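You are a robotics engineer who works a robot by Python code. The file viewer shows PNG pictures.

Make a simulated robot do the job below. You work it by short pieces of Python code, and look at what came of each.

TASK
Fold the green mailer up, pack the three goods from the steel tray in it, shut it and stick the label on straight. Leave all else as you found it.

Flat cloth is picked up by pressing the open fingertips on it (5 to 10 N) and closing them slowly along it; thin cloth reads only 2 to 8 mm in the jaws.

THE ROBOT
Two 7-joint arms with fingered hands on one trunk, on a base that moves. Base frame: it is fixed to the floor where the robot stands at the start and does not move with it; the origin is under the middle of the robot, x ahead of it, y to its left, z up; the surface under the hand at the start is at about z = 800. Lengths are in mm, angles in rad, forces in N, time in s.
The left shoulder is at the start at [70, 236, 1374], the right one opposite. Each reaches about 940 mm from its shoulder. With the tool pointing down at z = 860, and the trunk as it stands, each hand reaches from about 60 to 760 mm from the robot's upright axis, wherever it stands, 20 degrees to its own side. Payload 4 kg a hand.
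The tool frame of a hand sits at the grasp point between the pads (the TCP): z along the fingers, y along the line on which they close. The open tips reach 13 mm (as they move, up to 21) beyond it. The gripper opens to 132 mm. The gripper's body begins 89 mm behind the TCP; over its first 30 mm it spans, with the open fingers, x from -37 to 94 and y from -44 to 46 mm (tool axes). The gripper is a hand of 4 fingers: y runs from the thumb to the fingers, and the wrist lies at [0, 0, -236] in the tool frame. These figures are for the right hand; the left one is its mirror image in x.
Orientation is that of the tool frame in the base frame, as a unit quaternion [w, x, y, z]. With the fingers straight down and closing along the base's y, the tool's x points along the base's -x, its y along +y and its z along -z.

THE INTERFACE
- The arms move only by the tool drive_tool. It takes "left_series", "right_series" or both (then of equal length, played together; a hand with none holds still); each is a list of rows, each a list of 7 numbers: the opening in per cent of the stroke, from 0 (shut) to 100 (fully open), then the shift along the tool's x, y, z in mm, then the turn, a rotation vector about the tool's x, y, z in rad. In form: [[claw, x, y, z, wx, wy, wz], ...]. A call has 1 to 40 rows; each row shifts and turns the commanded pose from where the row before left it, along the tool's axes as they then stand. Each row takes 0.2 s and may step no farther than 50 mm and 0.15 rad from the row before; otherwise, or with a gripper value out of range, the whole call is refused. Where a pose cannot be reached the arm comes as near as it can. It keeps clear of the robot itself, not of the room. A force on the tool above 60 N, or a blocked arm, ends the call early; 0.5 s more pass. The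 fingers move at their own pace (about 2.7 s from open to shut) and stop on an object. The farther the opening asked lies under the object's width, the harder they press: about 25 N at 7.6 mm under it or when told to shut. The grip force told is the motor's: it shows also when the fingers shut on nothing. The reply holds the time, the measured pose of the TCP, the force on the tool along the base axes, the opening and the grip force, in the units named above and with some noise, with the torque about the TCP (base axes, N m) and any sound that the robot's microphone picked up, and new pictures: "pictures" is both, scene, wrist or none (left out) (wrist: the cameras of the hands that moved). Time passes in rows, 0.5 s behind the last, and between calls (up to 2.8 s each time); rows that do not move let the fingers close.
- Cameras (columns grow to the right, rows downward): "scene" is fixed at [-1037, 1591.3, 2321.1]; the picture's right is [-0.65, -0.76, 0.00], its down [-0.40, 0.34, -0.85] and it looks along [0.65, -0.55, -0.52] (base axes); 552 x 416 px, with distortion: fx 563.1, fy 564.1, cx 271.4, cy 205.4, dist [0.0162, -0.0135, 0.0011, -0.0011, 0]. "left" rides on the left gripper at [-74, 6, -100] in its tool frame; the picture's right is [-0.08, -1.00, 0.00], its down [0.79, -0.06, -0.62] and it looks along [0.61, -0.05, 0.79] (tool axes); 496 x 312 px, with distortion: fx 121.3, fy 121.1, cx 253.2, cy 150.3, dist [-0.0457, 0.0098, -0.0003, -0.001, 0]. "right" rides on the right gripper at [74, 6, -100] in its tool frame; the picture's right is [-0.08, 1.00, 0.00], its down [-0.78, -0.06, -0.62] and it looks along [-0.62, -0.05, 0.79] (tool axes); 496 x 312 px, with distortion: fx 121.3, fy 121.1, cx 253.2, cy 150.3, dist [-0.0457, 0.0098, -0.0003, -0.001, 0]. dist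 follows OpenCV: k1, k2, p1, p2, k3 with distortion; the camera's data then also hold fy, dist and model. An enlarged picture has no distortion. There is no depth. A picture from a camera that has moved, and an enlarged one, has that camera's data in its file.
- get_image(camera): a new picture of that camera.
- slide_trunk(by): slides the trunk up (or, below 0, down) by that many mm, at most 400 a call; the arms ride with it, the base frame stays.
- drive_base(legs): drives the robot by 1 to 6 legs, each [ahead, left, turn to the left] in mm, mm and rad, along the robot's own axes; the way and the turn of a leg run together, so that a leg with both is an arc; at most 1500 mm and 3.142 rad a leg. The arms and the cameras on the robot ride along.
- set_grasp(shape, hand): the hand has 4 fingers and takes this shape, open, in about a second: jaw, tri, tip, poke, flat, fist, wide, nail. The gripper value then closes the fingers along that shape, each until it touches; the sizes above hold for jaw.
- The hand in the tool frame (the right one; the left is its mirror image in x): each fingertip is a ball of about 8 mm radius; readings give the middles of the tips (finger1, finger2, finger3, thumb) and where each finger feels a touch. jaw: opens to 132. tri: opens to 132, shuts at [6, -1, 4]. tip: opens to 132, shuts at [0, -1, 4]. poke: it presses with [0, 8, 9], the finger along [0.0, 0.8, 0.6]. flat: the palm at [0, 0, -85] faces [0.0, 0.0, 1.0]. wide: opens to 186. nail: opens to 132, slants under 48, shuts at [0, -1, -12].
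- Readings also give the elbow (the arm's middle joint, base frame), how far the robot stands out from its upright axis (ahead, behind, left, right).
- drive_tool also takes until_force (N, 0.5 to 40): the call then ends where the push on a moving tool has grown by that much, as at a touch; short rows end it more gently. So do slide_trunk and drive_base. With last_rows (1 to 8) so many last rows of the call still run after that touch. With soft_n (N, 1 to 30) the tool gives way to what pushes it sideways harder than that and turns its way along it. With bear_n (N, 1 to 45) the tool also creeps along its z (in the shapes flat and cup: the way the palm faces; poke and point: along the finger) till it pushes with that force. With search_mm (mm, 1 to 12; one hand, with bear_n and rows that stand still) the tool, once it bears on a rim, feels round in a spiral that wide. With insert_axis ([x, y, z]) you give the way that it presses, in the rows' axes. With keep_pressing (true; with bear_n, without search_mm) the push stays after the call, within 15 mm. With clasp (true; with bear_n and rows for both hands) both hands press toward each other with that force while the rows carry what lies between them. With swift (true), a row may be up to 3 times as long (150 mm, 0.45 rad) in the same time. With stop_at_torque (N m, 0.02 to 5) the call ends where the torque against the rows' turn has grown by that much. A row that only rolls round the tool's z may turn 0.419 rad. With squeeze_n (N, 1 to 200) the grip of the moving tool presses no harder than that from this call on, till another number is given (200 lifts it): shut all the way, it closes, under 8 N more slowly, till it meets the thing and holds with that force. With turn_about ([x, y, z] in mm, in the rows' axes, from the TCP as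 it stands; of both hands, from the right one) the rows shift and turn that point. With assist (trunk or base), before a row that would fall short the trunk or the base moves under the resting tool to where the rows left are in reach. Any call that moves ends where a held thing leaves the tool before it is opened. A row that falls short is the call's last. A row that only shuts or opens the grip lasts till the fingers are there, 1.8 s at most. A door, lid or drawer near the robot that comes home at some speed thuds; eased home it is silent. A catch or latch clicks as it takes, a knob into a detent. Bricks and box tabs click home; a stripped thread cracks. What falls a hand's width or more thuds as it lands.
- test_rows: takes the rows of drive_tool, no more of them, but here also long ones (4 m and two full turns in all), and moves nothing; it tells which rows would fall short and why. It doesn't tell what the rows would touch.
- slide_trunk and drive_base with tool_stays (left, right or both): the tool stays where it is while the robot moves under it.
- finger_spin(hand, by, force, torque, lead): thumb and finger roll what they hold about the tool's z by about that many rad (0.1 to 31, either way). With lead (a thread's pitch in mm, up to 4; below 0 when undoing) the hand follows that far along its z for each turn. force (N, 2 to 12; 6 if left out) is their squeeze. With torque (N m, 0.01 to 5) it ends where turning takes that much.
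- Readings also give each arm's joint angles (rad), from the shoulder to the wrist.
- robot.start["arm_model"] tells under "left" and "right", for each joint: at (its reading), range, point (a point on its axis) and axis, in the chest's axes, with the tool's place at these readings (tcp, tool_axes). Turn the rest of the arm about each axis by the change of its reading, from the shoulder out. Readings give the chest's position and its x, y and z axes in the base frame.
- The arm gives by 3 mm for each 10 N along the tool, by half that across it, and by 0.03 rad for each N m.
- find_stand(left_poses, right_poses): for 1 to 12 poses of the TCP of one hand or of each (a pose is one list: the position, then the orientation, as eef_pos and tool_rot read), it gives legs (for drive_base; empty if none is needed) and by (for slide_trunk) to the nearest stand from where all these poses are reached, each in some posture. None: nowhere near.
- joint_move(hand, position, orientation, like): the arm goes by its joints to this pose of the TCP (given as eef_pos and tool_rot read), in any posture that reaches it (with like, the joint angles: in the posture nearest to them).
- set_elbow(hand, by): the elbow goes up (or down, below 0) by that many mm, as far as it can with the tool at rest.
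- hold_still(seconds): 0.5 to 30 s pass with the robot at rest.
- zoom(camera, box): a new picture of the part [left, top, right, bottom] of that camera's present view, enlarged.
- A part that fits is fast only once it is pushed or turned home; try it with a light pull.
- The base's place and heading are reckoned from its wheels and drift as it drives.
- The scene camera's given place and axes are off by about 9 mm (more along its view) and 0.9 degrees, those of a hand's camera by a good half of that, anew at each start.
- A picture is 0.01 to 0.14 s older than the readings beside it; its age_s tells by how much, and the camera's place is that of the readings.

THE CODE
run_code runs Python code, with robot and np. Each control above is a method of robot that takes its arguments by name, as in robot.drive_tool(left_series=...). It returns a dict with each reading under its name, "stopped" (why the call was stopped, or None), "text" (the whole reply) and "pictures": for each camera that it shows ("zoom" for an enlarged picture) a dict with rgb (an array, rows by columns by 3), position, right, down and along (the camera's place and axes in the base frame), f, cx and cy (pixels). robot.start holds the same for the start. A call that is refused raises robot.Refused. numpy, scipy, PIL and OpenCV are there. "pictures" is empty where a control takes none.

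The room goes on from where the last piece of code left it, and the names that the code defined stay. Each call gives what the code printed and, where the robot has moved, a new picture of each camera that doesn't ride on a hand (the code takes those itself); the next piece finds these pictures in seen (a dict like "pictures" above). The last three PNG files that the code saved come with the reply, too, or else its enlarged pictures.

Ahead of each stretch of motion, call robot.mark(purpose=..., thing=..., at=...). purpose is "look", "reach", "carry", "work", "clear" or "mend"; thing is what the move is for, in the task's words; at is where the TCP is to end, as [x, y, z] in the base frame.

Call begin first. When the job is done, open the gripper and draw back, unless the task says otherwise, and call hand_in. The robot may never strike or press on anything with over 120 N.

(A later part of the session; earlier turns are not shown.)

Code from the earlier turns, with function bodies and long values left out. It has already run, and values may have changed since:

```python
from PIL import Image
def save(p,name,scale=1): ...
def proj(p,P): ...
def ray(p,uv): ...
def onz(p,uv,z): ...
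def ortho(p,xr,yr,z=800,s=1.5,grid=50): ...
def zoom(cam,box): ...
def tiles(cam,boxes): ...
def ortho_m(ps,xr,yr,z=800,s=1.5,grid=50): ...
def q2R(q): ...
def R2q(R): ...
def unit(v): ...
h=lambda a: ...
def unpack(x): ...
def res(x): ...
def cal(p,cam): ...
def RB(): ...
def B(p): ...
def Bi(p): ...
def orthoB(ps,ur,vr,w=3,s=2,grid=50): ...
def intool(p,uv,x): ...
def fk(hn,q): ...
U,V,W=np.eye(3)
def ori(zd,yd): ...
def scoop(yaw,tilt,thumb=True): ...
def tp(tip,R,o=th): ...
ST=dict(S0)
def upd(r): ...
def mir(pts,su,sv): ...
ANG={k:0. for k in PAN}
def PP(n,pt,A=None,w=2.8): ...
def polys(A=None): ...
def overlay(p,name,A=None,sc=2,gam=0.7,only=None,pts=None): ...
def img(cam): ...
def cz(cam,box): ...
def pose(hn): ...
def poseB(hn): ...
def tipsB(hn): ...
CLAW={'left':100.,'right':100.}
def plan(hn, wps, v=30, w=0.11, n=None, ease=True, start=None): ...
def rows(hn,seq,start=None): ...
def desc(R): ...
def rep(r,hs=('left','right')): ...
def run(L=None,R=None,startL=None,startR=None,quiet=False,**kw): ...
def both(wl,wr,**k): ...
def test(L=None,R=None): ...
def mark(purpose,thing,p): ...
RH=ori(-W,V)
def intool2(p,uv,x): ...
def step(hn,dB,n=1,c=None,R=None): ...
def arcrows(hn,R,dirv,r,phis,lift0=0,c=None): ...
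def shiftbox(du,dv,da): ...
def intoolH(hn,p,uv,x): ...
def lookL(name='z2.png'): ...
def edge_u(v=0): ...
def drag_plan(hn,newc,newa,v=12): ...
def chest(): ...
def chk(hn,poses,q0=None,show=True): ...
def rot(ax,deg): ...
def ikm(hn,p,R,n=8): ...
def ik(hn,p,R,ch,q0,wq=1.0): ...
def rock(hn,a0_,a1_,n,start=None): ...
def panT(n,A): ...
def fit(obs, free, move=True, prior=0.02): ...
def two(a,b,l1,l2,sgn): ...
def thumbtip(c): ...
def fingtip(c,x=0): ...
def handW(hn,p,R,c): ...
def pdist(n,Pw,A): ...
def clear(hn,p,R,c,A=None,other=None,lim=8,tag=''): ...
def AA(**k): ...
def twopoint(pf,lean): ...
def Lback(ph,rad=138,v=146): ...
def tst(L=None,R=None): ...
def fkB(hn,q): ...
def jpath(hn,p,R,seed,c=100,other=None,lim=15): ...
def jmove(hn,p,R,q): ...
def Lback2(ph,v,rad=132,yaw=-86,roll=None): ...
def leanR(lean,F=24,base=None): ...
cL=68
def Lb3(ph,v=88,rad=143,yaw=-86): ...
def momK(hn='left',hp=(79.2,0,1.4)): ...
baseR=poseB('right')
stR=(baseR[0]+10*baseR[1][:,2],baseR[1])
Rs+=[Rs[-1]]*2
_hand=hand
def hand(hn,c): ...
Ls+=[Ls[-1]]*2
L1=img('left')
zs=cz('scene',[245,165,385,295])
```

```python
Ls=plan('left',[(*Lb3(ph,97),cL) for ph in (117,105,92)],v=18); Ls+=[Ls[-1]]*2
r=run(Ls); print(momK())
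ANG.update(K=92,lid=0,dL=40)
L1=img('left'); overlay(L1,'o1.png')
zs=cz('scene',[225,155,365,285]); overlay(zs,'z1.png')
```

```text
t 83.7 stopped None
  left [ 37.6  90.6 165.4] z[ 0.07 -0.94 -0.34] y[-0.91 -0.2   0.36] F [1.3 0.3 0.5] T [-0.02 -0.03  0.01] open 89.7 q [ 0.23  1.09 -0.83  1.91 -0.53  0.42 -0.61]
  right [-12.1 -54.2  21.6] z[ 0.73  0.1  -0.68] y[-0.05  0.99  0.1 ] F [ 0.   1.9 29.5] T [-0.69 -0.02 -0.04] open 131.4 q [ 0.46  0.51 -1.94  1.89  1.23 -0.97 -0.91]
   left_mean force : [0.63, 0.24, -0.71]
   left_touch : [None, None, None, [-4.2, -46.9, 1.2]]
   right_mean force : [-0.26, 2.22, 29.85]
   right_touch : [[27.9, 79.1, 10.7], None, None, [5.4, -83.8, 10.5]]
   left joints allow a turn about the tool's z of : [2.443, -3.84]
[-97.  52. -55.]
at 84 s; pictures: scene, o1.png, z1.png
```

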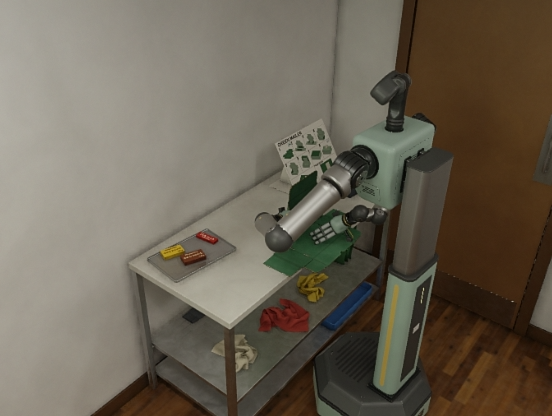

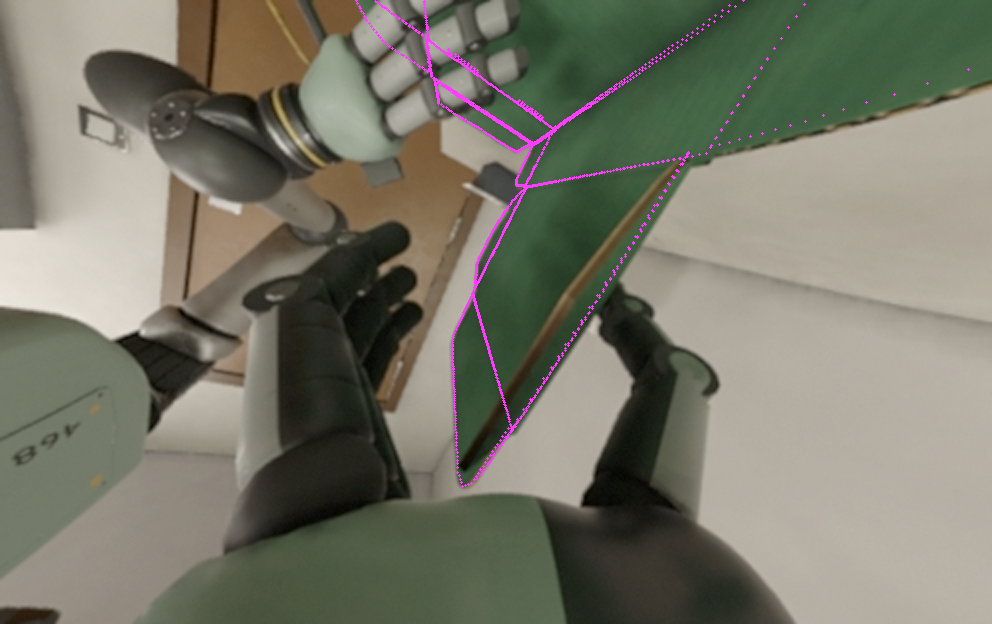

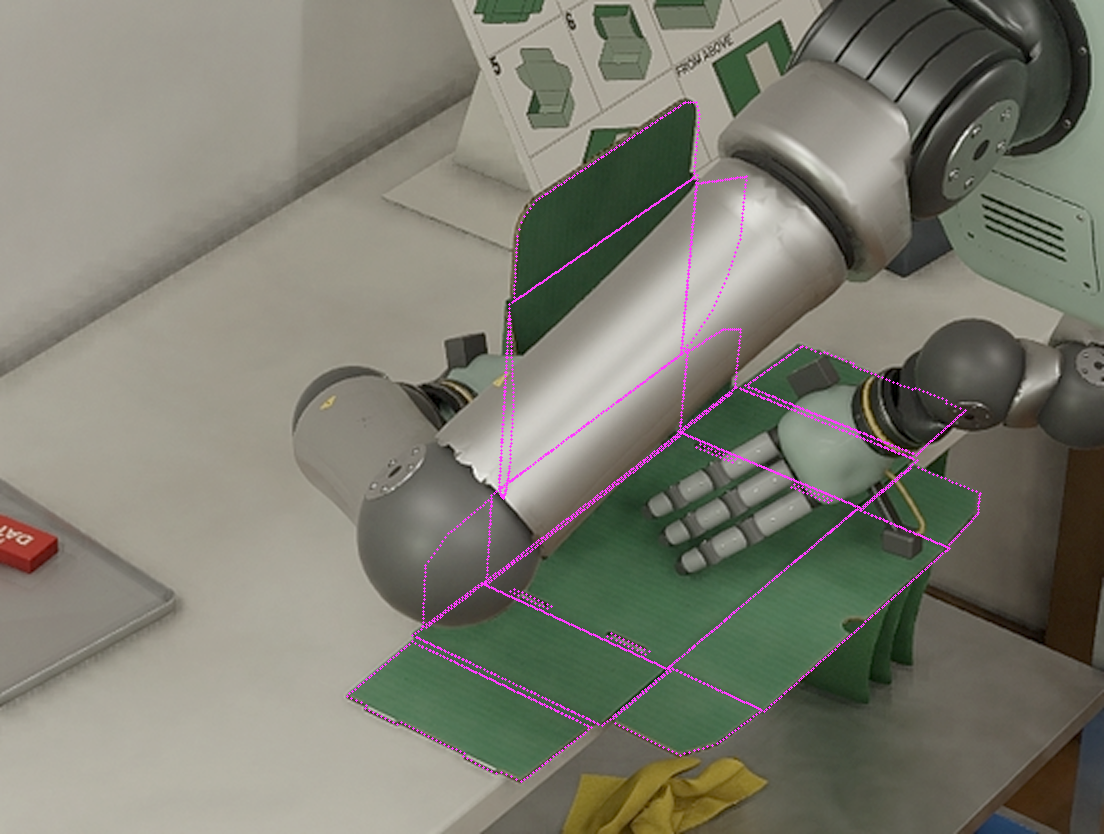

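```python
r=upd(robot.hold_still(seconds=1)); print('at 92',np.array(ST['left_mean force'])@RB())
Ls=plan('left',[(*Lb3(ph,96),cL) for ph in (105,118,131)],v=18)
r=run(Ls,quiet=True)
for s_ in (1.5,3,5,8):
    r=upd(robot.hold_still(seconds=s_)); F=np.array(ST['left_mean force'])@RB(); print(r['time_s'],F,round(F[0]*108+F[2]*94),momK())
```

```text
at 92 [ 0.42 -0.24  0.07]
88.5 [0.5  0.33 0.53] 104 [ 31.  67. -76.]
91.5 [0.57 0.09 0.65] 123 [ 73. 152. -39.]
96.5 [ 0.58 -0.12  0.48] 107 [ 59. 123. -19.]
104.5 [0.53 0.2  0.53] 107 [ 24. 116. -41.]
at 104 s; pictures: scene
```

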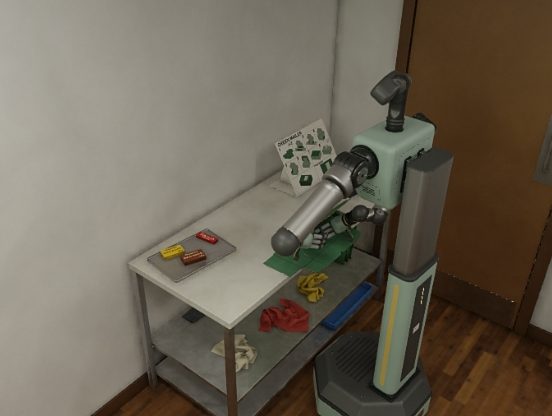

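```python
Rp=scoop(-86,62)@rot(W,-55); print(desc(Rp))
def Lb4(ph,v=80,rad=135):
    tip=np.array([79.2,v,1.4])+rot(-V,ph)@np.array([rad,0,-11.5]); return tp(tip,scoop(-86,62)@rot(W,np.interp(ph,[45,172],[-70,-25])),thumbtip(100))
RHu=ori(-W,-U); pRs=np.array([2,-243,15.])
for ph in (45,60,90,120,150,165,173):
    A=AA(K=ph,lid=2,dL=47 if ph<155 else 15); clear('left',*Lb4(ph),100,A,(pRs,RHu,86),tag=ph); clear('right',pRs,RHu,86,A,lim=3)
chk('left',[Lb4(ph) for ph in (45,90,130,173)]); chk('right',[((0,-150,70),ori(-W,[-.7,.7,0])),(pRs,RHu)],np.array([0,.2,-.5,1.8,-.3,-1.7,-1.8]))
wl=[(*Lb3(ph,97),cL) for ph in (112,92,72,56,44)]
print(tst(plan('left',wl,v=22)))
wr=[((-20,-75,50),rot(-V,35)@RH,100),((-10,-190,70),ori([0.1,0,-1],[-.7,.7,0]),92),(pRs+[0,0,10],RHu,86)]
print(tst(R=plan('right',wr,v=28)))
```

```text
z[ 0.06 -0.88 -0.47] y[ 0.84 -0.21  0.51]
45 left [254.  76. 113.] lid/t1:-5.6 lid/t0:-1.8 lid/t2:1.3 lid/ttip:2.6 dL/t1:-4.9 dL/t2:-1.2
 right [   2. -243.   15.] iR/ftip:-1.3 iR/ttip:-1.0 table/ftip:1.5 table/ttip:1.8
60 left [226.  73. 143.] lid/t1:-2.5 lid/t0:0.2 lid/ttip:2.6 lid/t2:4.2 dL/t1:0.5 dL/t2:3.8
 right [   2. -243.   15.] iR/ftip:-1.3 iR/ttip:-1.0 table/ftip:1.5 table/ttip:1.8
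90 left [153.  67. 177.] lid/ttip:2.6 lid/t0:3.7 lid/t1:4.4
 right [   2. -243.   15.] iR/ftip:-1.3 iR/ttip:-1.0 table/ftip:1.5 table/ttip:1.8
120 left [ 75.  61. 174.] lid/ttip:2.6 lid/t0:5.8
 right [   2. -243.   15.] iR/ftip:-1.3 iR/ttip:-1.0 table/ftip:1.5 table/ttip:1.8
150 left [ 11.  56. 137.] lid/ttip:2.6 lid/t0:7.3
 right [   2. -243.   15.] iR/ftip:-1.3 iR/ttip:-1.0 table/ftip:1.5 table/ttip:1.8
165 left [-12.  54. 108.] lid/ttip:2.6 lid/t0:7.6
 right [   2. -243.   15.] iR/ftip:-1.3 iR/ttip:-1.0 table/ftip:1.5 table/ttip:1.8
173 left [-20.  53.  91.] lid/ttip:2.6 lid/t0:7.7
 right [   2. -243.   15.] iR/ftip:-1.3 iR/ttip:-1.0 table/ftip:1.5 table/ttip:1.8
   [254.  76. 113.] 0.0 [ 0.88  0.55 -1.06  0.85 -0.99  0.57  1.47] elbow [-32. 381. 387.] wrist [240. 284. 224.]
   [153.  67. 177.] 0.0 [ 0.67  0.89 -0.99  1.62 -0.77  0.36  1.57] elbow [-110.  484.  397.] wrist [138. 275. 288.]
   [ 51.  60. 165.] 0.0 [ 0.47  1.04 -1.01  1.94 -0.57  0.23  1.36] elbow [-165.  523.  404.] wrist [ 37. 267. 276.]
   [-20.  53.  91.] 0.0 [ 0.3   1.02 -1.11  1.92 -0.41  0.19  0.93] elbow [-196.  522.  381.] wrist [-34. 261. 202.]
   [   0 -150   70] 0.0 [-0.1   0.02 -0.29  1.99 -0.02 -1.89 -2.14] elbow [-343. -221.  224.] wrist [   0. -150.  306.]
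   [   2. -243.   15.] 0.0 [-0.08 -0.17  0.26  1.83 -0.8  -1.77 -2.72] elbow [-330. -171.  228.] wrist [   2. -243.  251.]
every row is in reach
every row is in reach
at 104 s; pictures: scene
```

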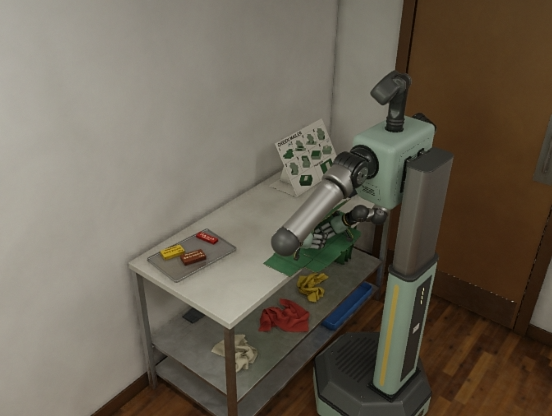

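```python
Ls=plan('left',[(*Lb3(ph,98),cL) for ph in (112,92,72,56,47)],v=26); Ls+=[Ls[-1]]*2
mark('clear','green mailer, back wall',Ls[-1][0])
r=run(Ls); print(momK())
ANG.update(K=52,lid=0,dL=45)
L1=img('left'); overlay(L1,'o1.png')
zs=cz('scene',[225,155,365,285]); overlay(zs,'z1.png')
```

```text
t 107.9 stopped None
  left [158.8  82.1 144.2] z[ 0.06 -0.94 -0.35] y[-0.45 -0.34  0.83] F [-0.5  0.5  0.4] T [ 0.01 -0.    0.01] open 89.6 q [ 0.52  0.8  -0.83  1.42 -0.85  0.52 -0.09]
  right [-11.4 -54.2  21.7] z[ 0.73  0.1  -0.68] y[-0.05  0.99  0.1 ] F [ 0.1  2.1 29.6] T [-0.72  0.02 -0.12] open 132.1 q [ 0.46  0.51 -1.94  1.89  1.24 -0.97 -0.92]
   left_mean force : [-0.13, -0.09, -0.16]
   right_mean force : [-0.93, 1.08, 30.19]
   right_touch : [[27.1, 80.1, 10.6], None, None, [6.4, -85.5, 10.1]]
   left joints allow a turn about the tool's z of : [3.84, -3.316]
[  5. -10.  17.]
at 108 s; pictures: scene, o1.png, z1.png
```

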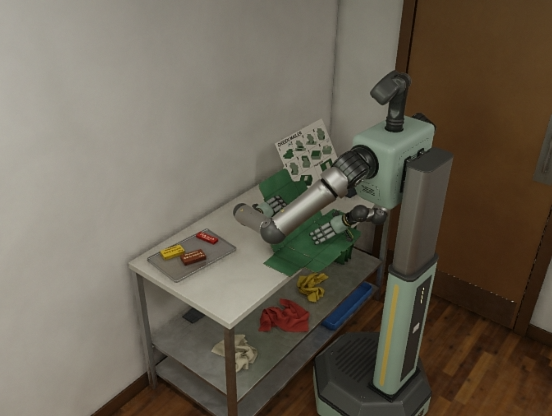

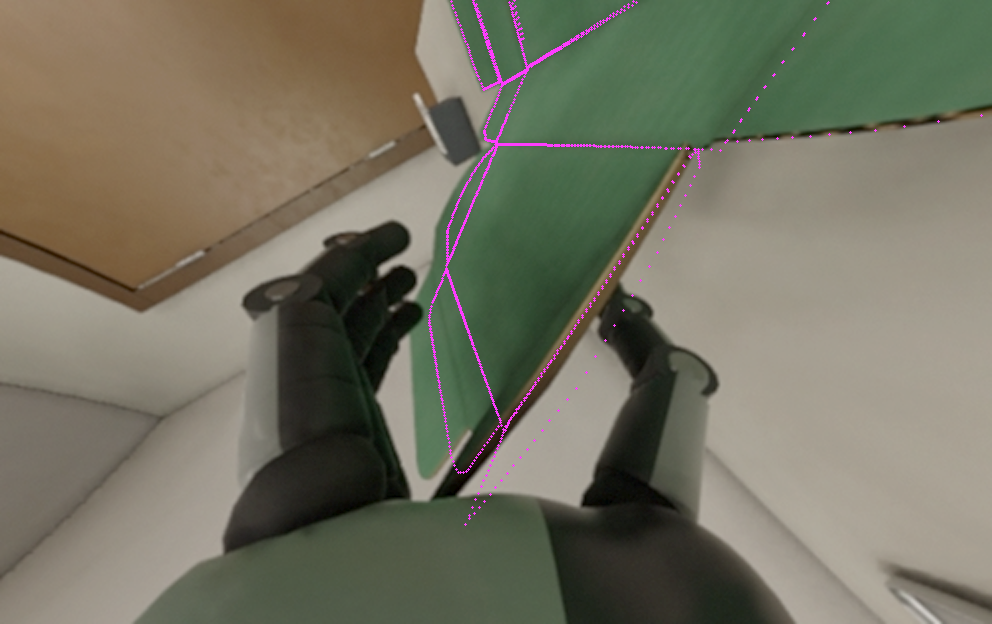

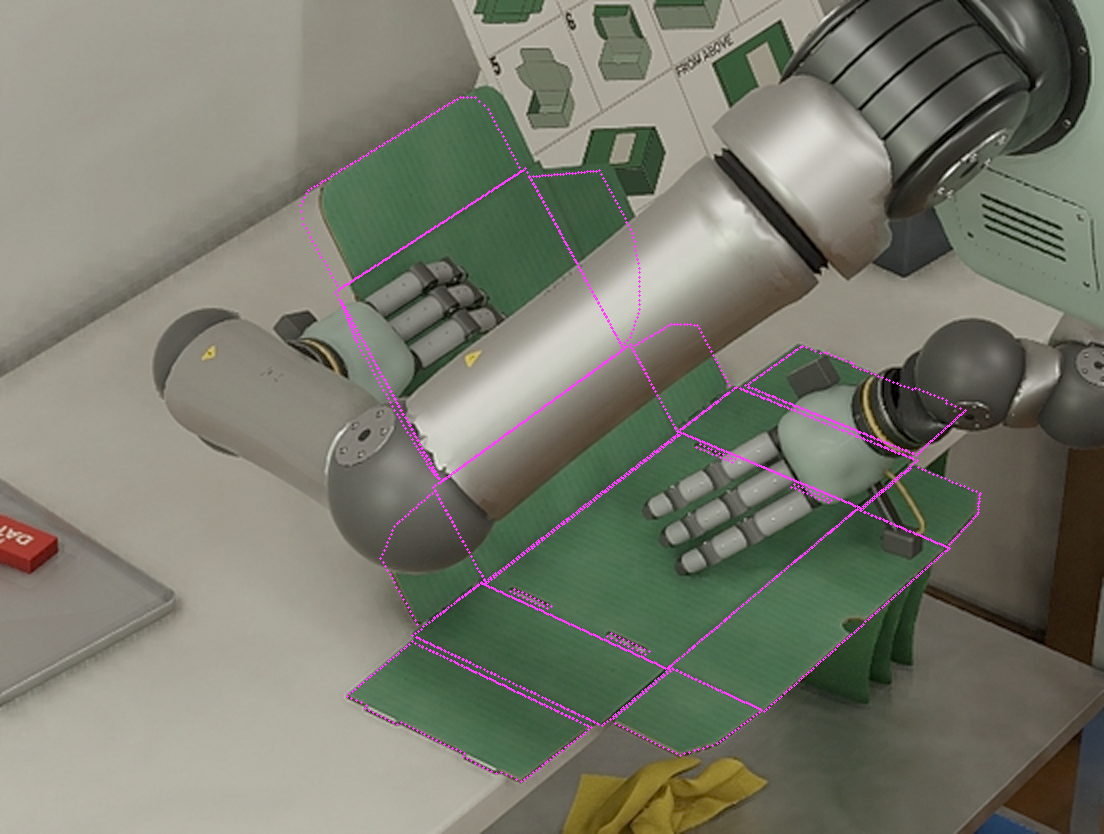

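```python
ANG.update(K=54,lid=2,dL=50)
pL_,RL_=poseB('left'); pR,RR=poseB('right'); stR=(pR+[0.8,0,-6.5],RR)
tipo=np.array([79.2,0,1.4])+rot(-V,44)@np.array([140,0,-11.5])
wl=[(pL_+[3,85,3],RL_,80),(*tp(tipo+[0,180,10],scoop(-86,64)@rot(W,-25),thumbtip(95)),95),(*Lb4(44,135),100),(*Lb4(45,84),100)]
wr=[((-20,-70,48),rot(-V,38)@RH,100),((-10,-185,70),ori([0.12,0,-1],[-.7,.7,0]),92),(pRs+[0,0,22],RHu,86),(pRs+[0,0,3],RHu,86)]
n=max(len(plan('left',wl,v=28)),len(plan('right',wr,v=28,start=stR)))
Ls=plan('left',wl,n=n,v=28); Rs=plan('right',wr,n=n,v=28,start=stR)
for a,b in zip(Ls,Rs): clear('left',*a,other=b,lim=6); clear('right',*b,lim=4)
print(n,tst(Ls,Rs))
```

```text
left [159.  93. 144.] dL/f2:0.4
 right [-12. -56.  21.] base/ftip:-4.0 base/f0:1.2 base/ttip:2.3 oR/ttip:-0.5 table/ftip:-1.2 table/ttip:2.3
 left [159. 117. 145.] 
 right [-16. -61.  34.] 
 left [160. 147. 146.] 
 right [-20. -69.  47.] 
 left [161. 165. 147.] dL/f0:4.7
 right [-20. -77.  51.] 
 left [163. 167. 148.] dL/f0:4.7
 right [-20. -87.  55.] 
 left [167. 167. 149.] dL/f0:3.2
 right [-19. -98.  58.] 
 left [172. 166. 151.] 
 right [ -18. -109.   61.] 
 left [178. 165. 153.] 
 right [ -17. -121.   64.] 
 left [185. 164. 155.] 
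 right [ -16. -133.   66.] 
 left [193. 163. 157.] 
 right [ -15. -145.   67.] 
 left [201. 161. 158.] 
 right [ -14. -156.   68.] 
 left [208. 160. 160.] 
 right [ -12. -167.   69.] 
 left [215. 158. 161.] 
 right [ -11. -177.   70.] 
 left [221. 157. 161.] tuck/ftip:4.1
 right [ -10. -185.   70.] 
 left [226. 155. 158.] 
 right [  -9. -193.   70.] 
 left [232. 153. 152.] 
 right [  -7. -202.   69.] 
 left [238. 151. 144.] 
 right [  -5. -211.   67.] 
 left [243. 149. 135.] 
 right [  -4. -219.   64.] 
 left [248. 146. 126.] 
 right [  -2. -226.   61.] 
 left [252. 142. 119.] 
 right [  -0. -233.   56.] 
 left [255. 137. 113.] 
 right [   1. -238.   51.] 
 left [256. 130. 111.] 
 right [   2. -242.   45.] 
 left [255. 110. 112.] 
 right [   2. -243.   38.] 
 left [255.  89. 113.] 
 right [   2. -243.   25.] 
 left [254.  80. 113.] 
 right [   2. -243.   18.] iR/ftip:1.7 iR/ttip:2.0
25 every row is in reach
at 108 s; pictures: scene
```

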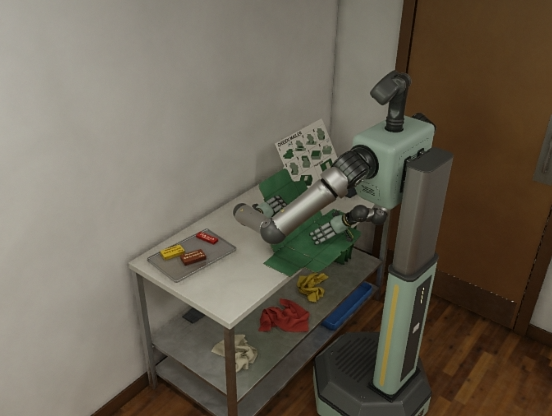

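```python
wl=[(pL_+[3,100,3],RL_,80),(*tp(tipo+[0,195,10],scoop(-86,64)@rot(W,-25),thumbtip(95)),95),(*Lb4(44,145),100),(*Lb4(45,84),100)]
Ls=plan('left',wl,n=n+1,v=28); Rs=plan('right',wr,n=n+1,v=28,start=stR)
mark('reach','green mailer, behind the lid',Ls[-1][0])
r=run(Ls,Rs,startR=stR)
r=upd(robot.drive_tool(right_series=step('right',[0,0,0],6),bear_n=24,keep_pressing=True)); rep(r,['right']); print(ST['right_fingertips'])
Ls=plan('left',[(*Lb4(ph),100) for ph in (60,80,100,120,135,150)],v=26); Ls+=[Ls[-1]]*2
t=tst(Ls); print(t)
if 'every row' in t:
    mark('work','green mailer, back wall',Ls[-1][0])
    r=run(Ls); print(momK())
    ANG.update(K=147,lid=3)
    L1=img('left'); overlay(L1,'o1.png')
    zs=cz('scene',[245,175,385,305]); overlay(zs,'z1.png')
```

```text
t 114.1 stopped None
  left [255.4  79.9 111.9] z[ 0.06 -0.88 -0.46] y[ 0.95 -0.09  0.3 ] F [ 0.3  0.3 -0.2] T [-0.04  0.01  0.  ] open 131.1 q [ 0.81  0.5  -0.8   0.79 -1.18  0.41  1.29]
  right [  -0.7 -245.9   14.9] z[-0.    0.01 -1.  ] y[-1.    0.01  0.  ] F [-1.6  0.4  9.4] T [-0.04 -0.13  0.02] open 114.0 q [-0.13 -0.14  0.2   1.89 -0.55 -1.76 -2.9 ]
   right_touch : [[27.2, 68.9, 12.4], [3.2, 69.6, 12.8], None, [3.3, -72.2, 13.0]]
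   left joints allow a turn about the tool's z of : [5.76, -1.92]
   right joints allow a turn about the tool's z of : [6.283, -0.175]
t 115.8 stopped None
  right [  -0.7 -245.    14.7] z[ 0.    0.01 -1.  ] y[-1.    0.01 -0.  ] F [-4.4  0.4 24.4] T [-0.01 -0.15 -0.01] open 113.9 q [-0.13 -0.13  0.19  1.88 -0.55 -1.75 -2.9 ]
   left_mean force : [0.13, 0.18, -0.06]
   right_mean force : [-4.26, -0.32, 22.14]
   right_still pressing with : 24
   right_touch : [[25.3, 69.9, 13.3], [2.0, 69.0, 12.5], [-20.6, 70.0, 13.4], [1.8, -71.4, 13.3]]
   right joints allow a turn about the tool's z of : [6.283, -0.175]
[[23.2, 66.4, 5.2], [0.2, 64.5, 4.8], [-23.0, 64.7, 5.3], [0.7, -66.2, 4.0]]
every row is in reach
t 119.5 stopped None
  left [  9.7  55.1 139.3] z[ 0.06 -0.88 -0.47] y[ 0.57 -0.36  0.74] F [ 4.1 -1.5  5. ] T [ 0.02 -0.06  0.02] open 131.2 q [ 0.06  0.91 -0.58  1.98 -0.78  0.12  1.06]
  right [   1.2 -244.9   14.6] z[-0.01  0.   -1.  ] y[-1.   -0.    0.01] F [-1.1  1.8 23.2] T [-0.07  0.04  0.21] open 113.0 q [-0.13 -0.13  0.19  1.87 -0.55 -1.75 -2.9 ]
   left_mean force : [3.67, 0.09, 3.92]
   left_touch : [None, None, None, [6.0, -83.1, 10.7]]
   right_mean force : [-2.23, -0.13, 22.9]
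   right_still pressing with : 24
   right_touch : [[25.0, 69.2, 12.9], [1.7, 70.0, 12.8], None, [2.1, -74.3, 12.5]]
   left joints allow a turn about the tool's z of : [4.189, -2.094]
[ 327.  715. -132.]
at 120 s; pictures: scene, o1.png, z1.png
```

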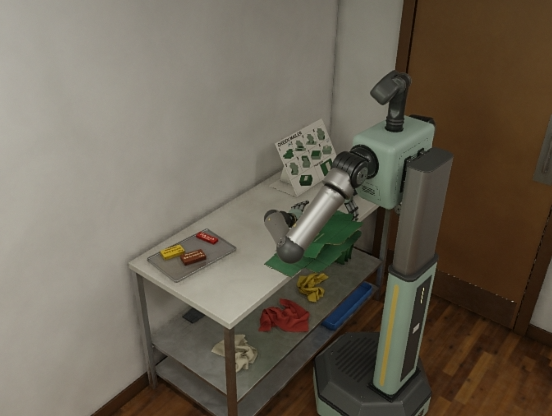

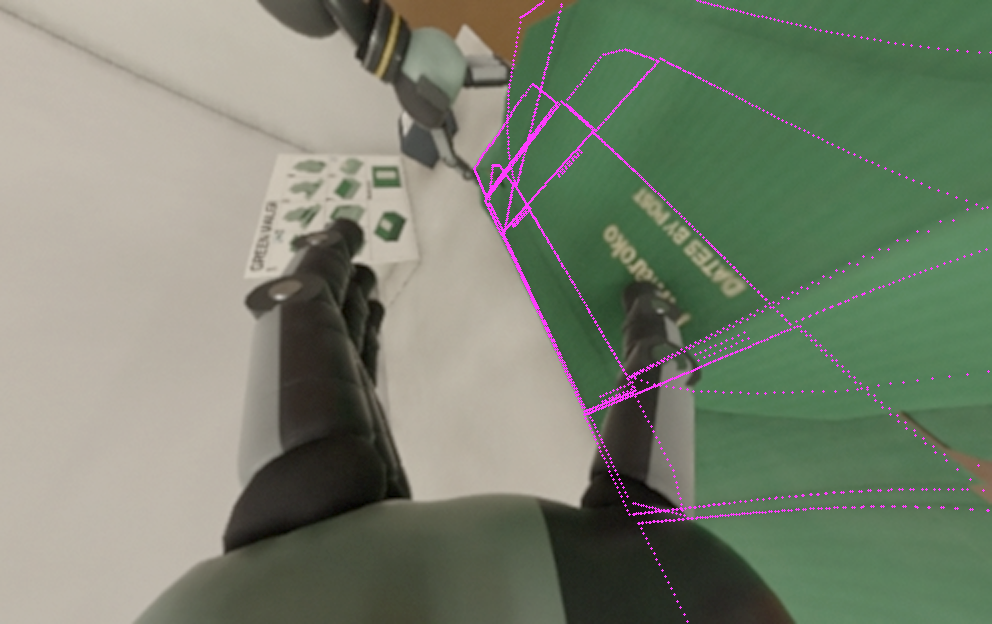

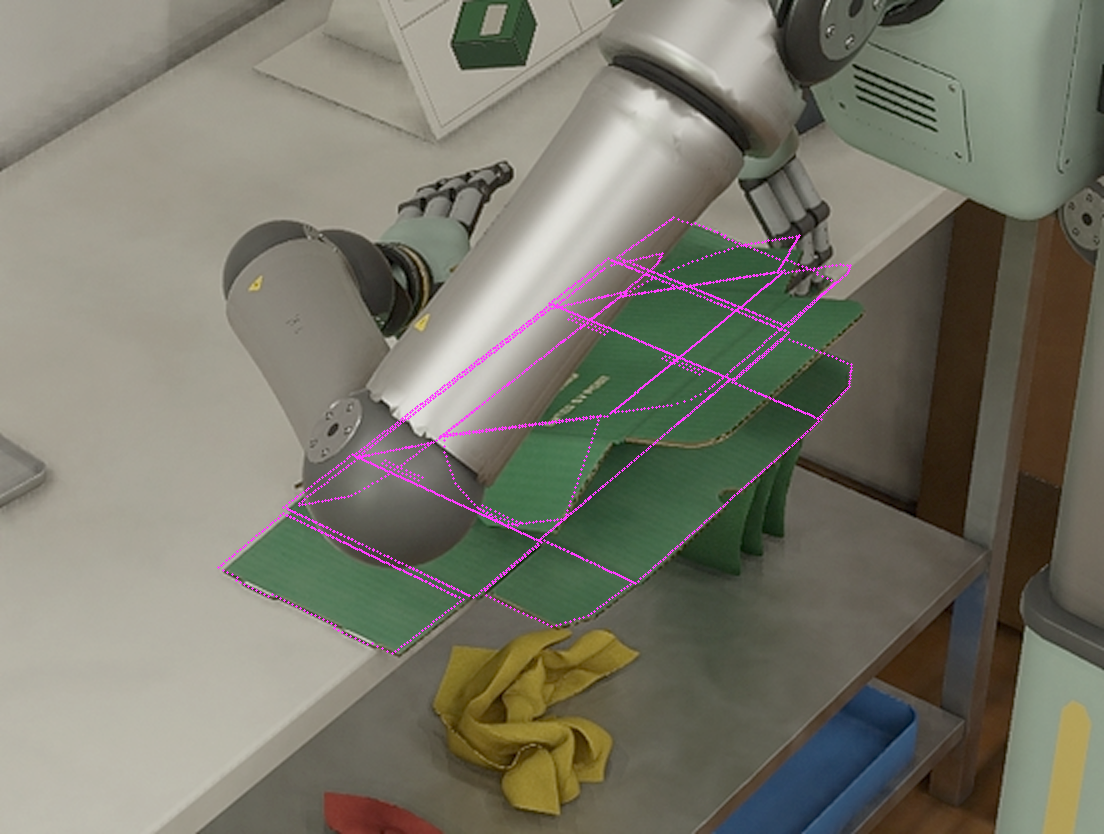

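```python
zs2=cz('scene',[270,215,330,260]); 
fit([(zs,(625,443),'lid',(312,112.5,0)),(zs,(296,484),'eKL',(139,195,0))],['K','lid'],move=False)
R1=img('right'); overlay(R1,'o1.png'); overlay(zs,'z1.png')
```

```text
{'K': np.float64(140.9), 'lid': np.float64(20.9)} move [] res [-7.1  0.2 33.3 -0.2]
at 120 s; pictures: o1.png, z1.png
```

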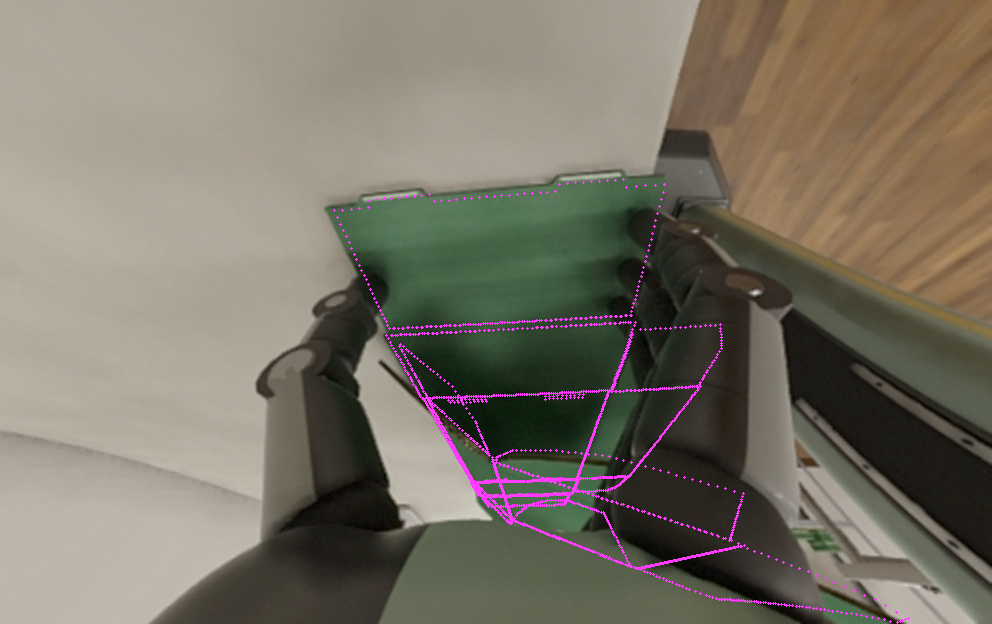

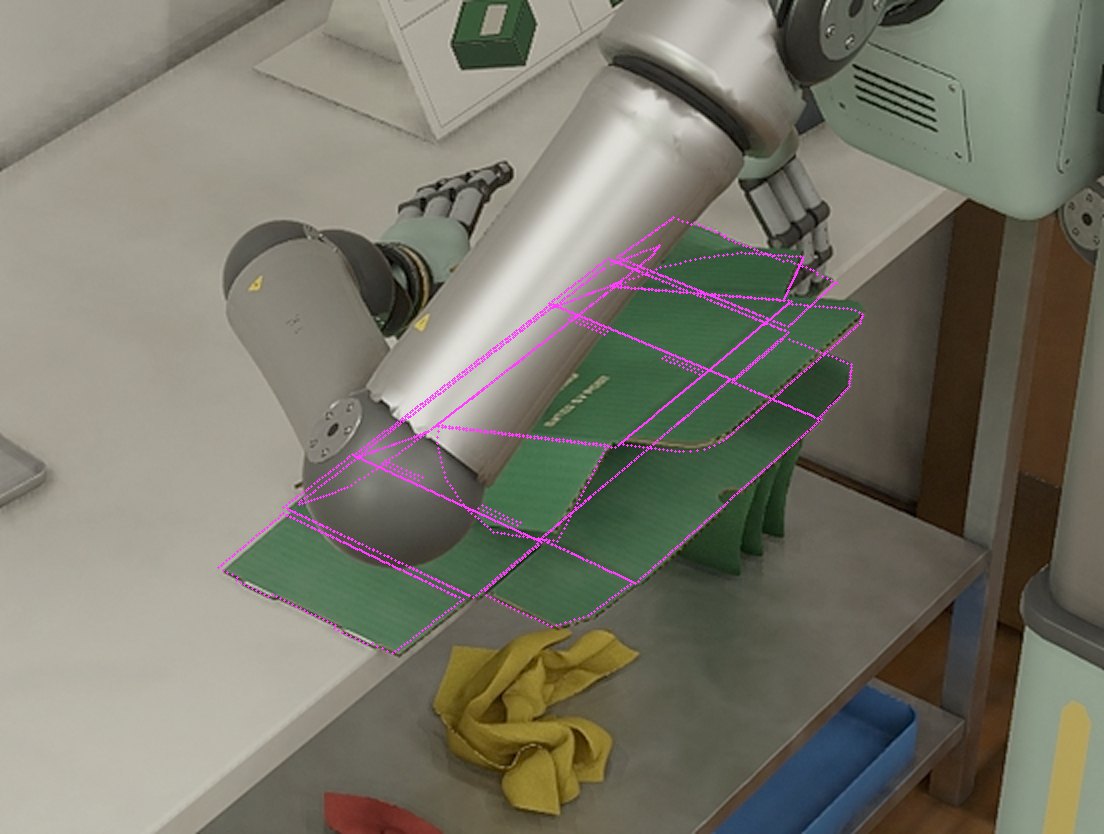

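```python
Ls=plan('left',[(*Lb4(ph),100) for ph in (135,115,95,75,56)],v=26); Ls+=[Ls[-1]]*2
mark('clear','green mailer, back wall',Ls[-1][0])
r=run(Ls)
ANG.update(K=62,lid=6)
R1=img('right'); L1=img('left'); Image.fromarray(np.vstack([overlay(R1,None),overlay(L1,None)])).save('o1.png')
zs=cz('scene',[225,155,365,285]); overlay(zs,'z1.png')
```

```text
t 124.3 stopped None
  left [233.1  70.8 131.5] z[ 0.06 -0.88 -0.47] y[ 0.93 -0.13  0.35] F [-0.2 -0.2  0. ] T [-0.01 -0.03  0.  ] open 130.7 q [ 0.71  0.57 -0.73  1.05 -1.15  0.33  1.37]
  right [   1.6 -244.9   15.1] z[-0.  0. -1.] y[-1. -0.  0.] F [-1.1 -0.2 22.7] T [-0.23 -0.07  0.17] open 114.3 q [-0.13 -0.12  0.18  1.87 -0.55 -1.75 -2.89]
   left_mean force : [0.15, 0.19, -0.26]
   right_mean force : [-0.79, 0.1, 22.97]
   right_still pressing with : 24
   right_touch : [[24.7, 70.0, 13.1], [0.9, 70.3, 12.3], [-20.7, 67.9, 13.0], [0.7, -72.6, 13.5]]
   left joints allow a turn about the tool's z of : [5.585, -1.745]
at 124 s; pictures: scene, o1.png, z1.png
```

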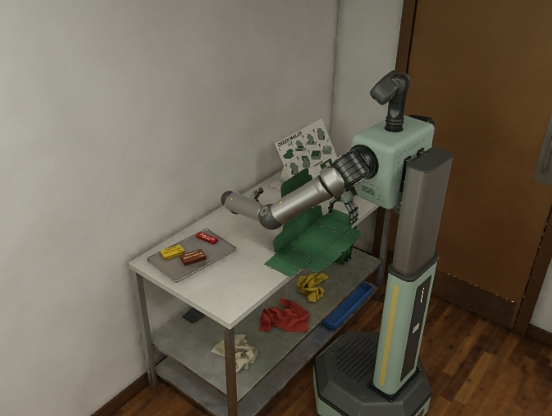

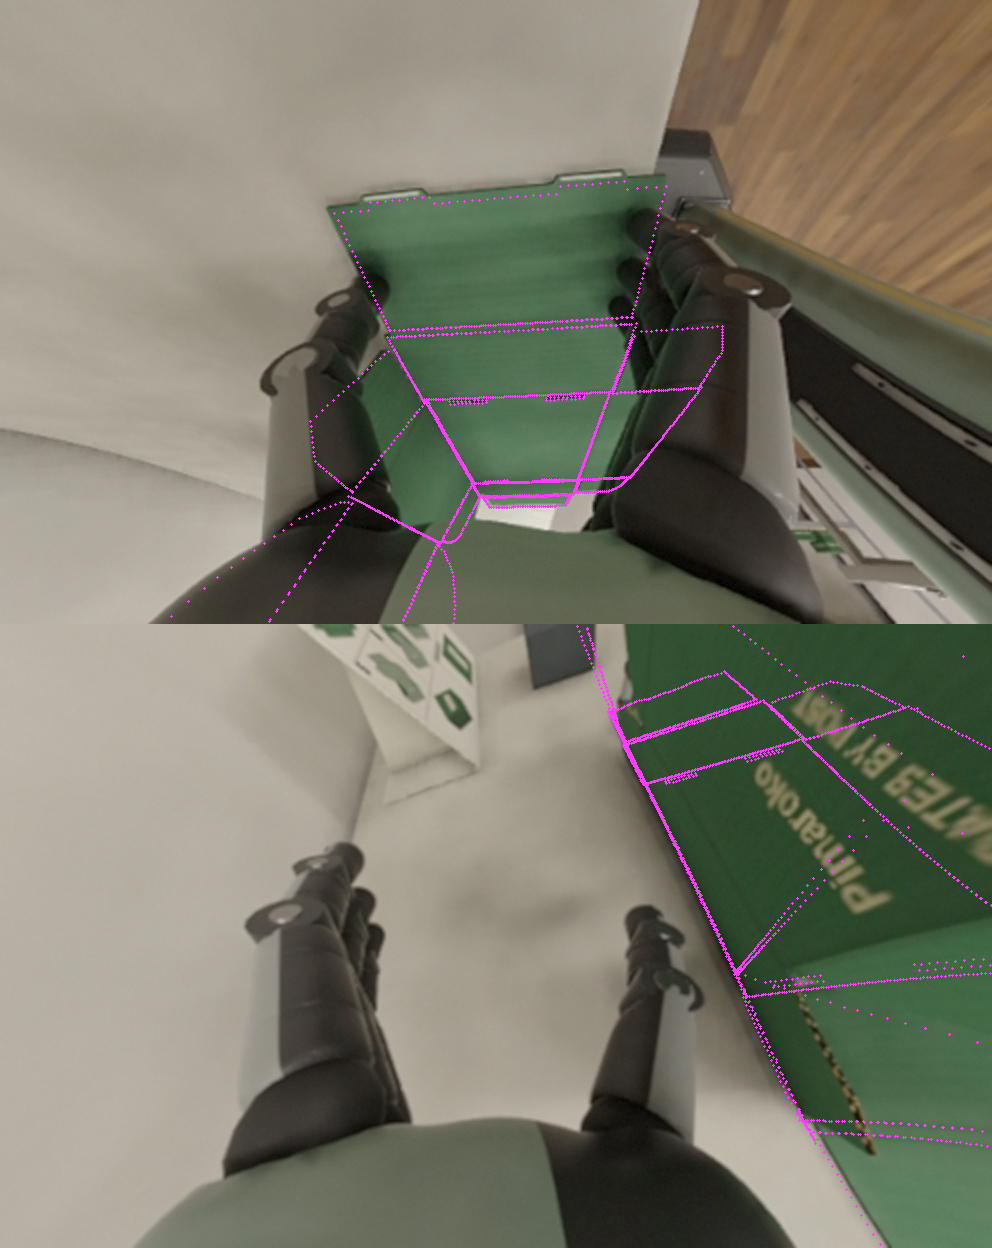

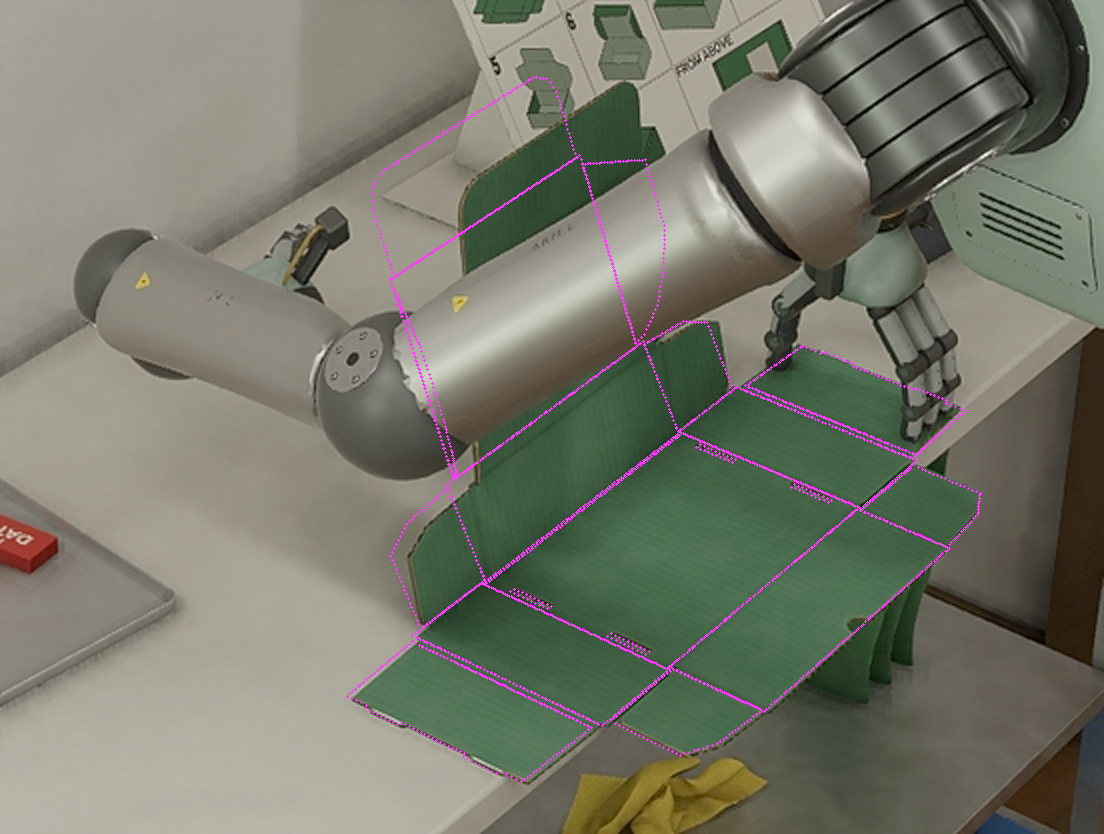

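```python
ANG.update(K=78,lid=6)
fit([(zs,(408,556),'eKL',(139,195)),(zs,(718,322),'eKR',(139,-195)),(zs,(470,481),'K',(157.5,121)),(zs,(640,133),'lid',(312,-112.5)),(zs,(654,127),'dR',(280,-181)),(L1,(873,1152-624),'dL',(226,181,0)) ][:5],['K','lid','eKL','eKR'],move=False)
zs=cz('scene',[260,165,330,240]); overlay(zs,'z1.png'); overlay(L1,'o1.png',only=['lid','dL','K','eKL'])
```

```text
{'K': np.float64(77.8), 'lid': np.float64(-1.8), 'eKL': np.float64(-0.3), 'eKR': np.float64(-4.3)} move [] res [ -0.2   1.3  -0.    0.2  -0.6   3.9 -10.5  16.3  23.5  24.4]
at 124 s; pictures: z1.png, o1.png
```

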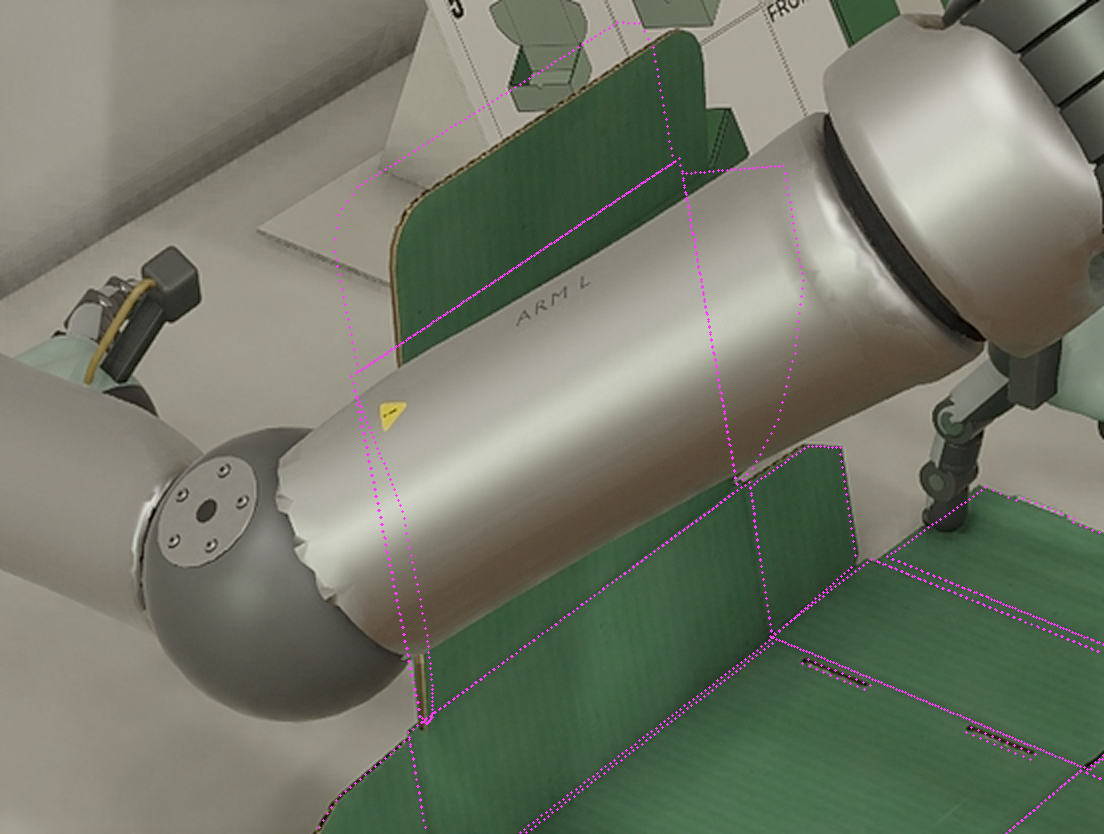

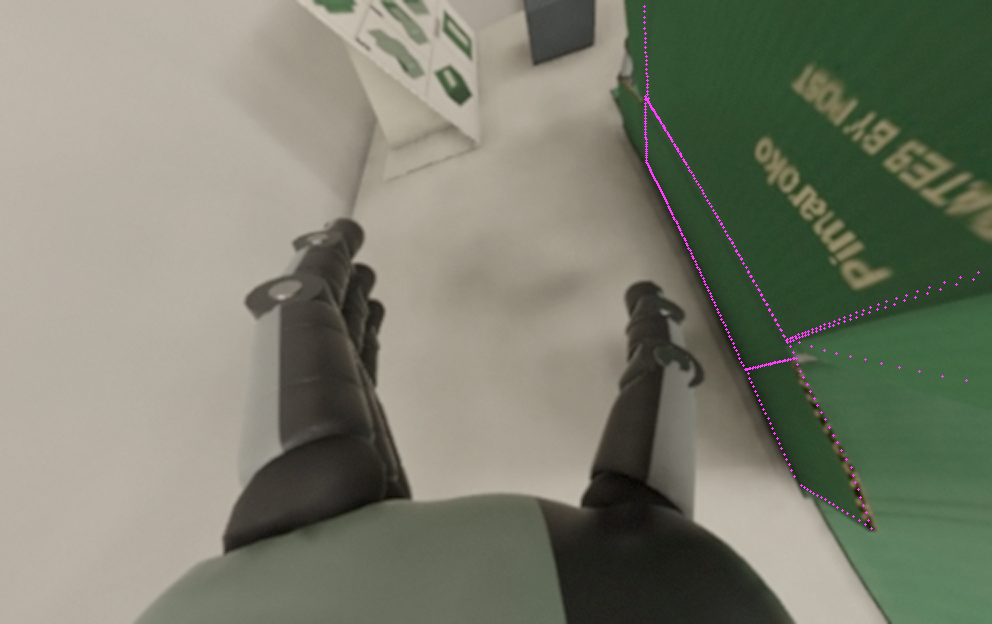

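```python
ANG.update(K=78,lid=7,eKL=0,eKR=-3)
pR,RR=poseB('right'); stR=(pR+7.5*RR[:,2],RR)
wr=[(pR+[-8,0,22],RR,90),((-22,-130,62),ori(-W,[-.75,.66,0]),100),((-10,40,50),RH,100),((-6,66,30),RH,100),((-6,66,17),RH,100)]
Rsp=scoop(-88,55)@rot(W,50)
def Lsp(ph,u=-62,rad=56):
    tip=np.array([u,205.5,1.4])+rot(U,ph)@np.array([0,rad,-11]); return tp(tip,scoop(-88,np.interp(ph,[0,140],[58,50]))@rot(W,50),thumbtip(100))
pL_,RL_=poseB('left')
wl=[(pL_+[-5,130,10],RL_,100),((60,300,125),scoop(-88,58)@rot(W,-10),100),(*tp((-90,318,22),scoop(-88,58)@rot(W,50),thumbtip(100)),100)]
n=max(len(plan('left',wl,v=32)),len(plan('right',wr,v=32,start=stR)))
Ls=plan('left',wl,n=n,v=32); Rs=plan('right',wr,n=n,v=32,start=stR)
def sweepcheck(Ls=None,Rs=None,A=None,lim=8):
    import io,contextlib
    for i in range(len(Ls or Rs)):
        for hn,S,O in (('left',Ls,Rs),('right',Rs,Ls)):
            if S is None: continue
            oh='right' if hn=='left' else 'left'
            b=io.StringIO()
            with contextlib.redirect_stdout(b): clear(hn,*S[i],A,O[i] if O else (*poseB(oh),CLAW[oh]),lim=lim,tag=i)
            if '/' in b.getvalue(): print(b.getvalue().strip())
sweepcheck(Ls,Rs); print(n,tst(Ls,Rs))
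EU=-45
for ph in (0,30,60,90,120,140):
    clear('left',*Lsp(ph),100,AA(sL=ph/2,iL=ph/2),(np.array([-6,66,14.]),RH,100),tag=ph)
clear('right',np.array([-6,66,14.]),RH,100,AA(sL=70,iL=70))
EU=-68
```

```text
0 right [  -0. -245.   15.] sR/ftip:7.0 iR/ttip:-1.1 iR/ftip:-0.9 iR/t0:6.7 iR/f0:7.3 table/ttip:1.7 table/ftip:1.9
26 right [-6. 66. 23.] base/ttip:7.3 oL/ftip:6.9
27 right [-6. 66. 17.] base/ttip:1.0 oL/ftip:0.7 table/ftip:3.5 table/ttip:3.8
28 every row is in reach
0 left [-119.  237.   34.] iL/t0:-10.2 iL/t1:-8.5 iL/ttip:0.4 table/ttip:7.5
30 left [-119.  234.   62.] iL/t1:-7.8 iL/t0:-4.1 iL/ttip:0.4
60 left [-119.  216.   86.] iL/ttip:-0.1 iL/t0:1.6 iL/t1:3.6
90 left [-119.  188.   98.] iL/ttip:-1.0 iL/t0:4.1
120 left [-119.  157.   96.] iL/ttip:-2.5 iL/t0:4.8
140 left [-119.  139.   85.] iL/ttip:-3.6 iL/t0:4.1
 right [-6. 66. 14.] base/ttip:-2.0 base/t0:5.6 oL/ftip:-2.3 oL/f0:5.6 table/ftip:0.5 table/ttip:0.8
at 124 s; pictures: scene
```

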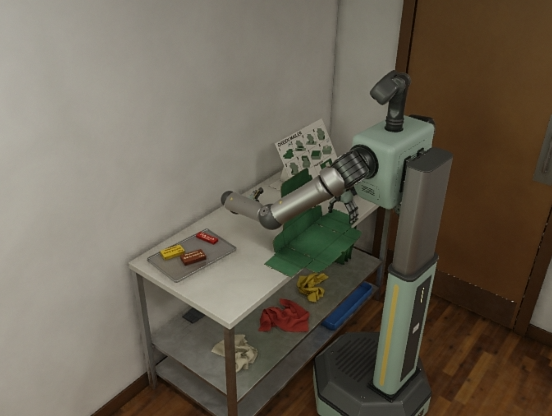

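```python
mark('reach','green mailer, left side panel',Ls[-1][0])
r=run(Ls,Rs,startR=stR)
pR,RR=poseB('right')
Rs=[(pR,RR,100)]*5+plan('right',[(pR+[-28,0,0],RR,100)],v=9)
mark('work','green mailer, slide it to the table edge',Rs[-1][0])
r=run(R=Rs,bear_n=20,keep_pressing=True)
shiftbox(-24,0,0); EU=-44
TRb=[cz('right',b) for b in ([0,0,250,157],[246,0,496,157],[100,100,396,250])]
Image.fromarray(orthoB(TRb,(-150,100),(-150,320),s=2.5,grid=20)).save('o2.png')
L1=img('left'); overlay(L1,'o1.png')
zs=cz('scene',[255,215,375,305]); overlay(zs,'z1.png')
```

```text
t 130.8 stopped None
  left [-146.6  297.    66.5] z[ 0.03 -0.85 -0.53] y[-0.75 -0.37  0.55] F [-0.3  0.1  0.1] T [0.03 0.   0.01] open 130.7 q [-0.09  1.52 -1.16  1.85 -0.1   0.67 -0.61]
  right [-9.2 64.2 19. ] z[-0.    0.01 -1.  ] y[0.   1.   0.01] F [-0.5  0.7  0.4] T [ 0.01 -0.    0.03] open 130.3 q [ 0.07 -0.09 -0.78  1.61 -0.04 -1.72 -0.83]
   left joints allow a turn about the tool's z of : [2.269, -3.491]
   right joints allow a turn about the tool's z of : [2.967, -0.698]
t 133.3 stopped None
  left [-146.6  297.3   66.6] z[ 0.03 -0.85 -0.53] y[-0.75 -0.37  0.55] F [ 0.4 -0.3  0.2] T [ 0.01 -0.02  0.  ] open 130.7 q [-0.09  1.52 -1.16  1.85 -0.1   0.68 -0.61]
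  right [-33.1  66.   11.2] z[ 0.    0.01 -1.  ] y[0.   1.   0.01] F [ 7.4 -0.9 20.8] T [-0.38 -0.06  0.14] open 131.7 q [ 0.04 -0.05 -0.84  1.65 -0.03 -1.71 -0.79]
   right_still pressing with : 20
   right_touch : [[22.7, 74.9, 11.8], [0.7, 74.6, 11.1], [-23.4, 75.8, 10.8], [0.6, -76.3, 10.1]]
   right joints allow a turn about the tool's z of : [4.887, -1.396]
at 133 s; pictures: scene, o2.png, o1.png, z1.png
```

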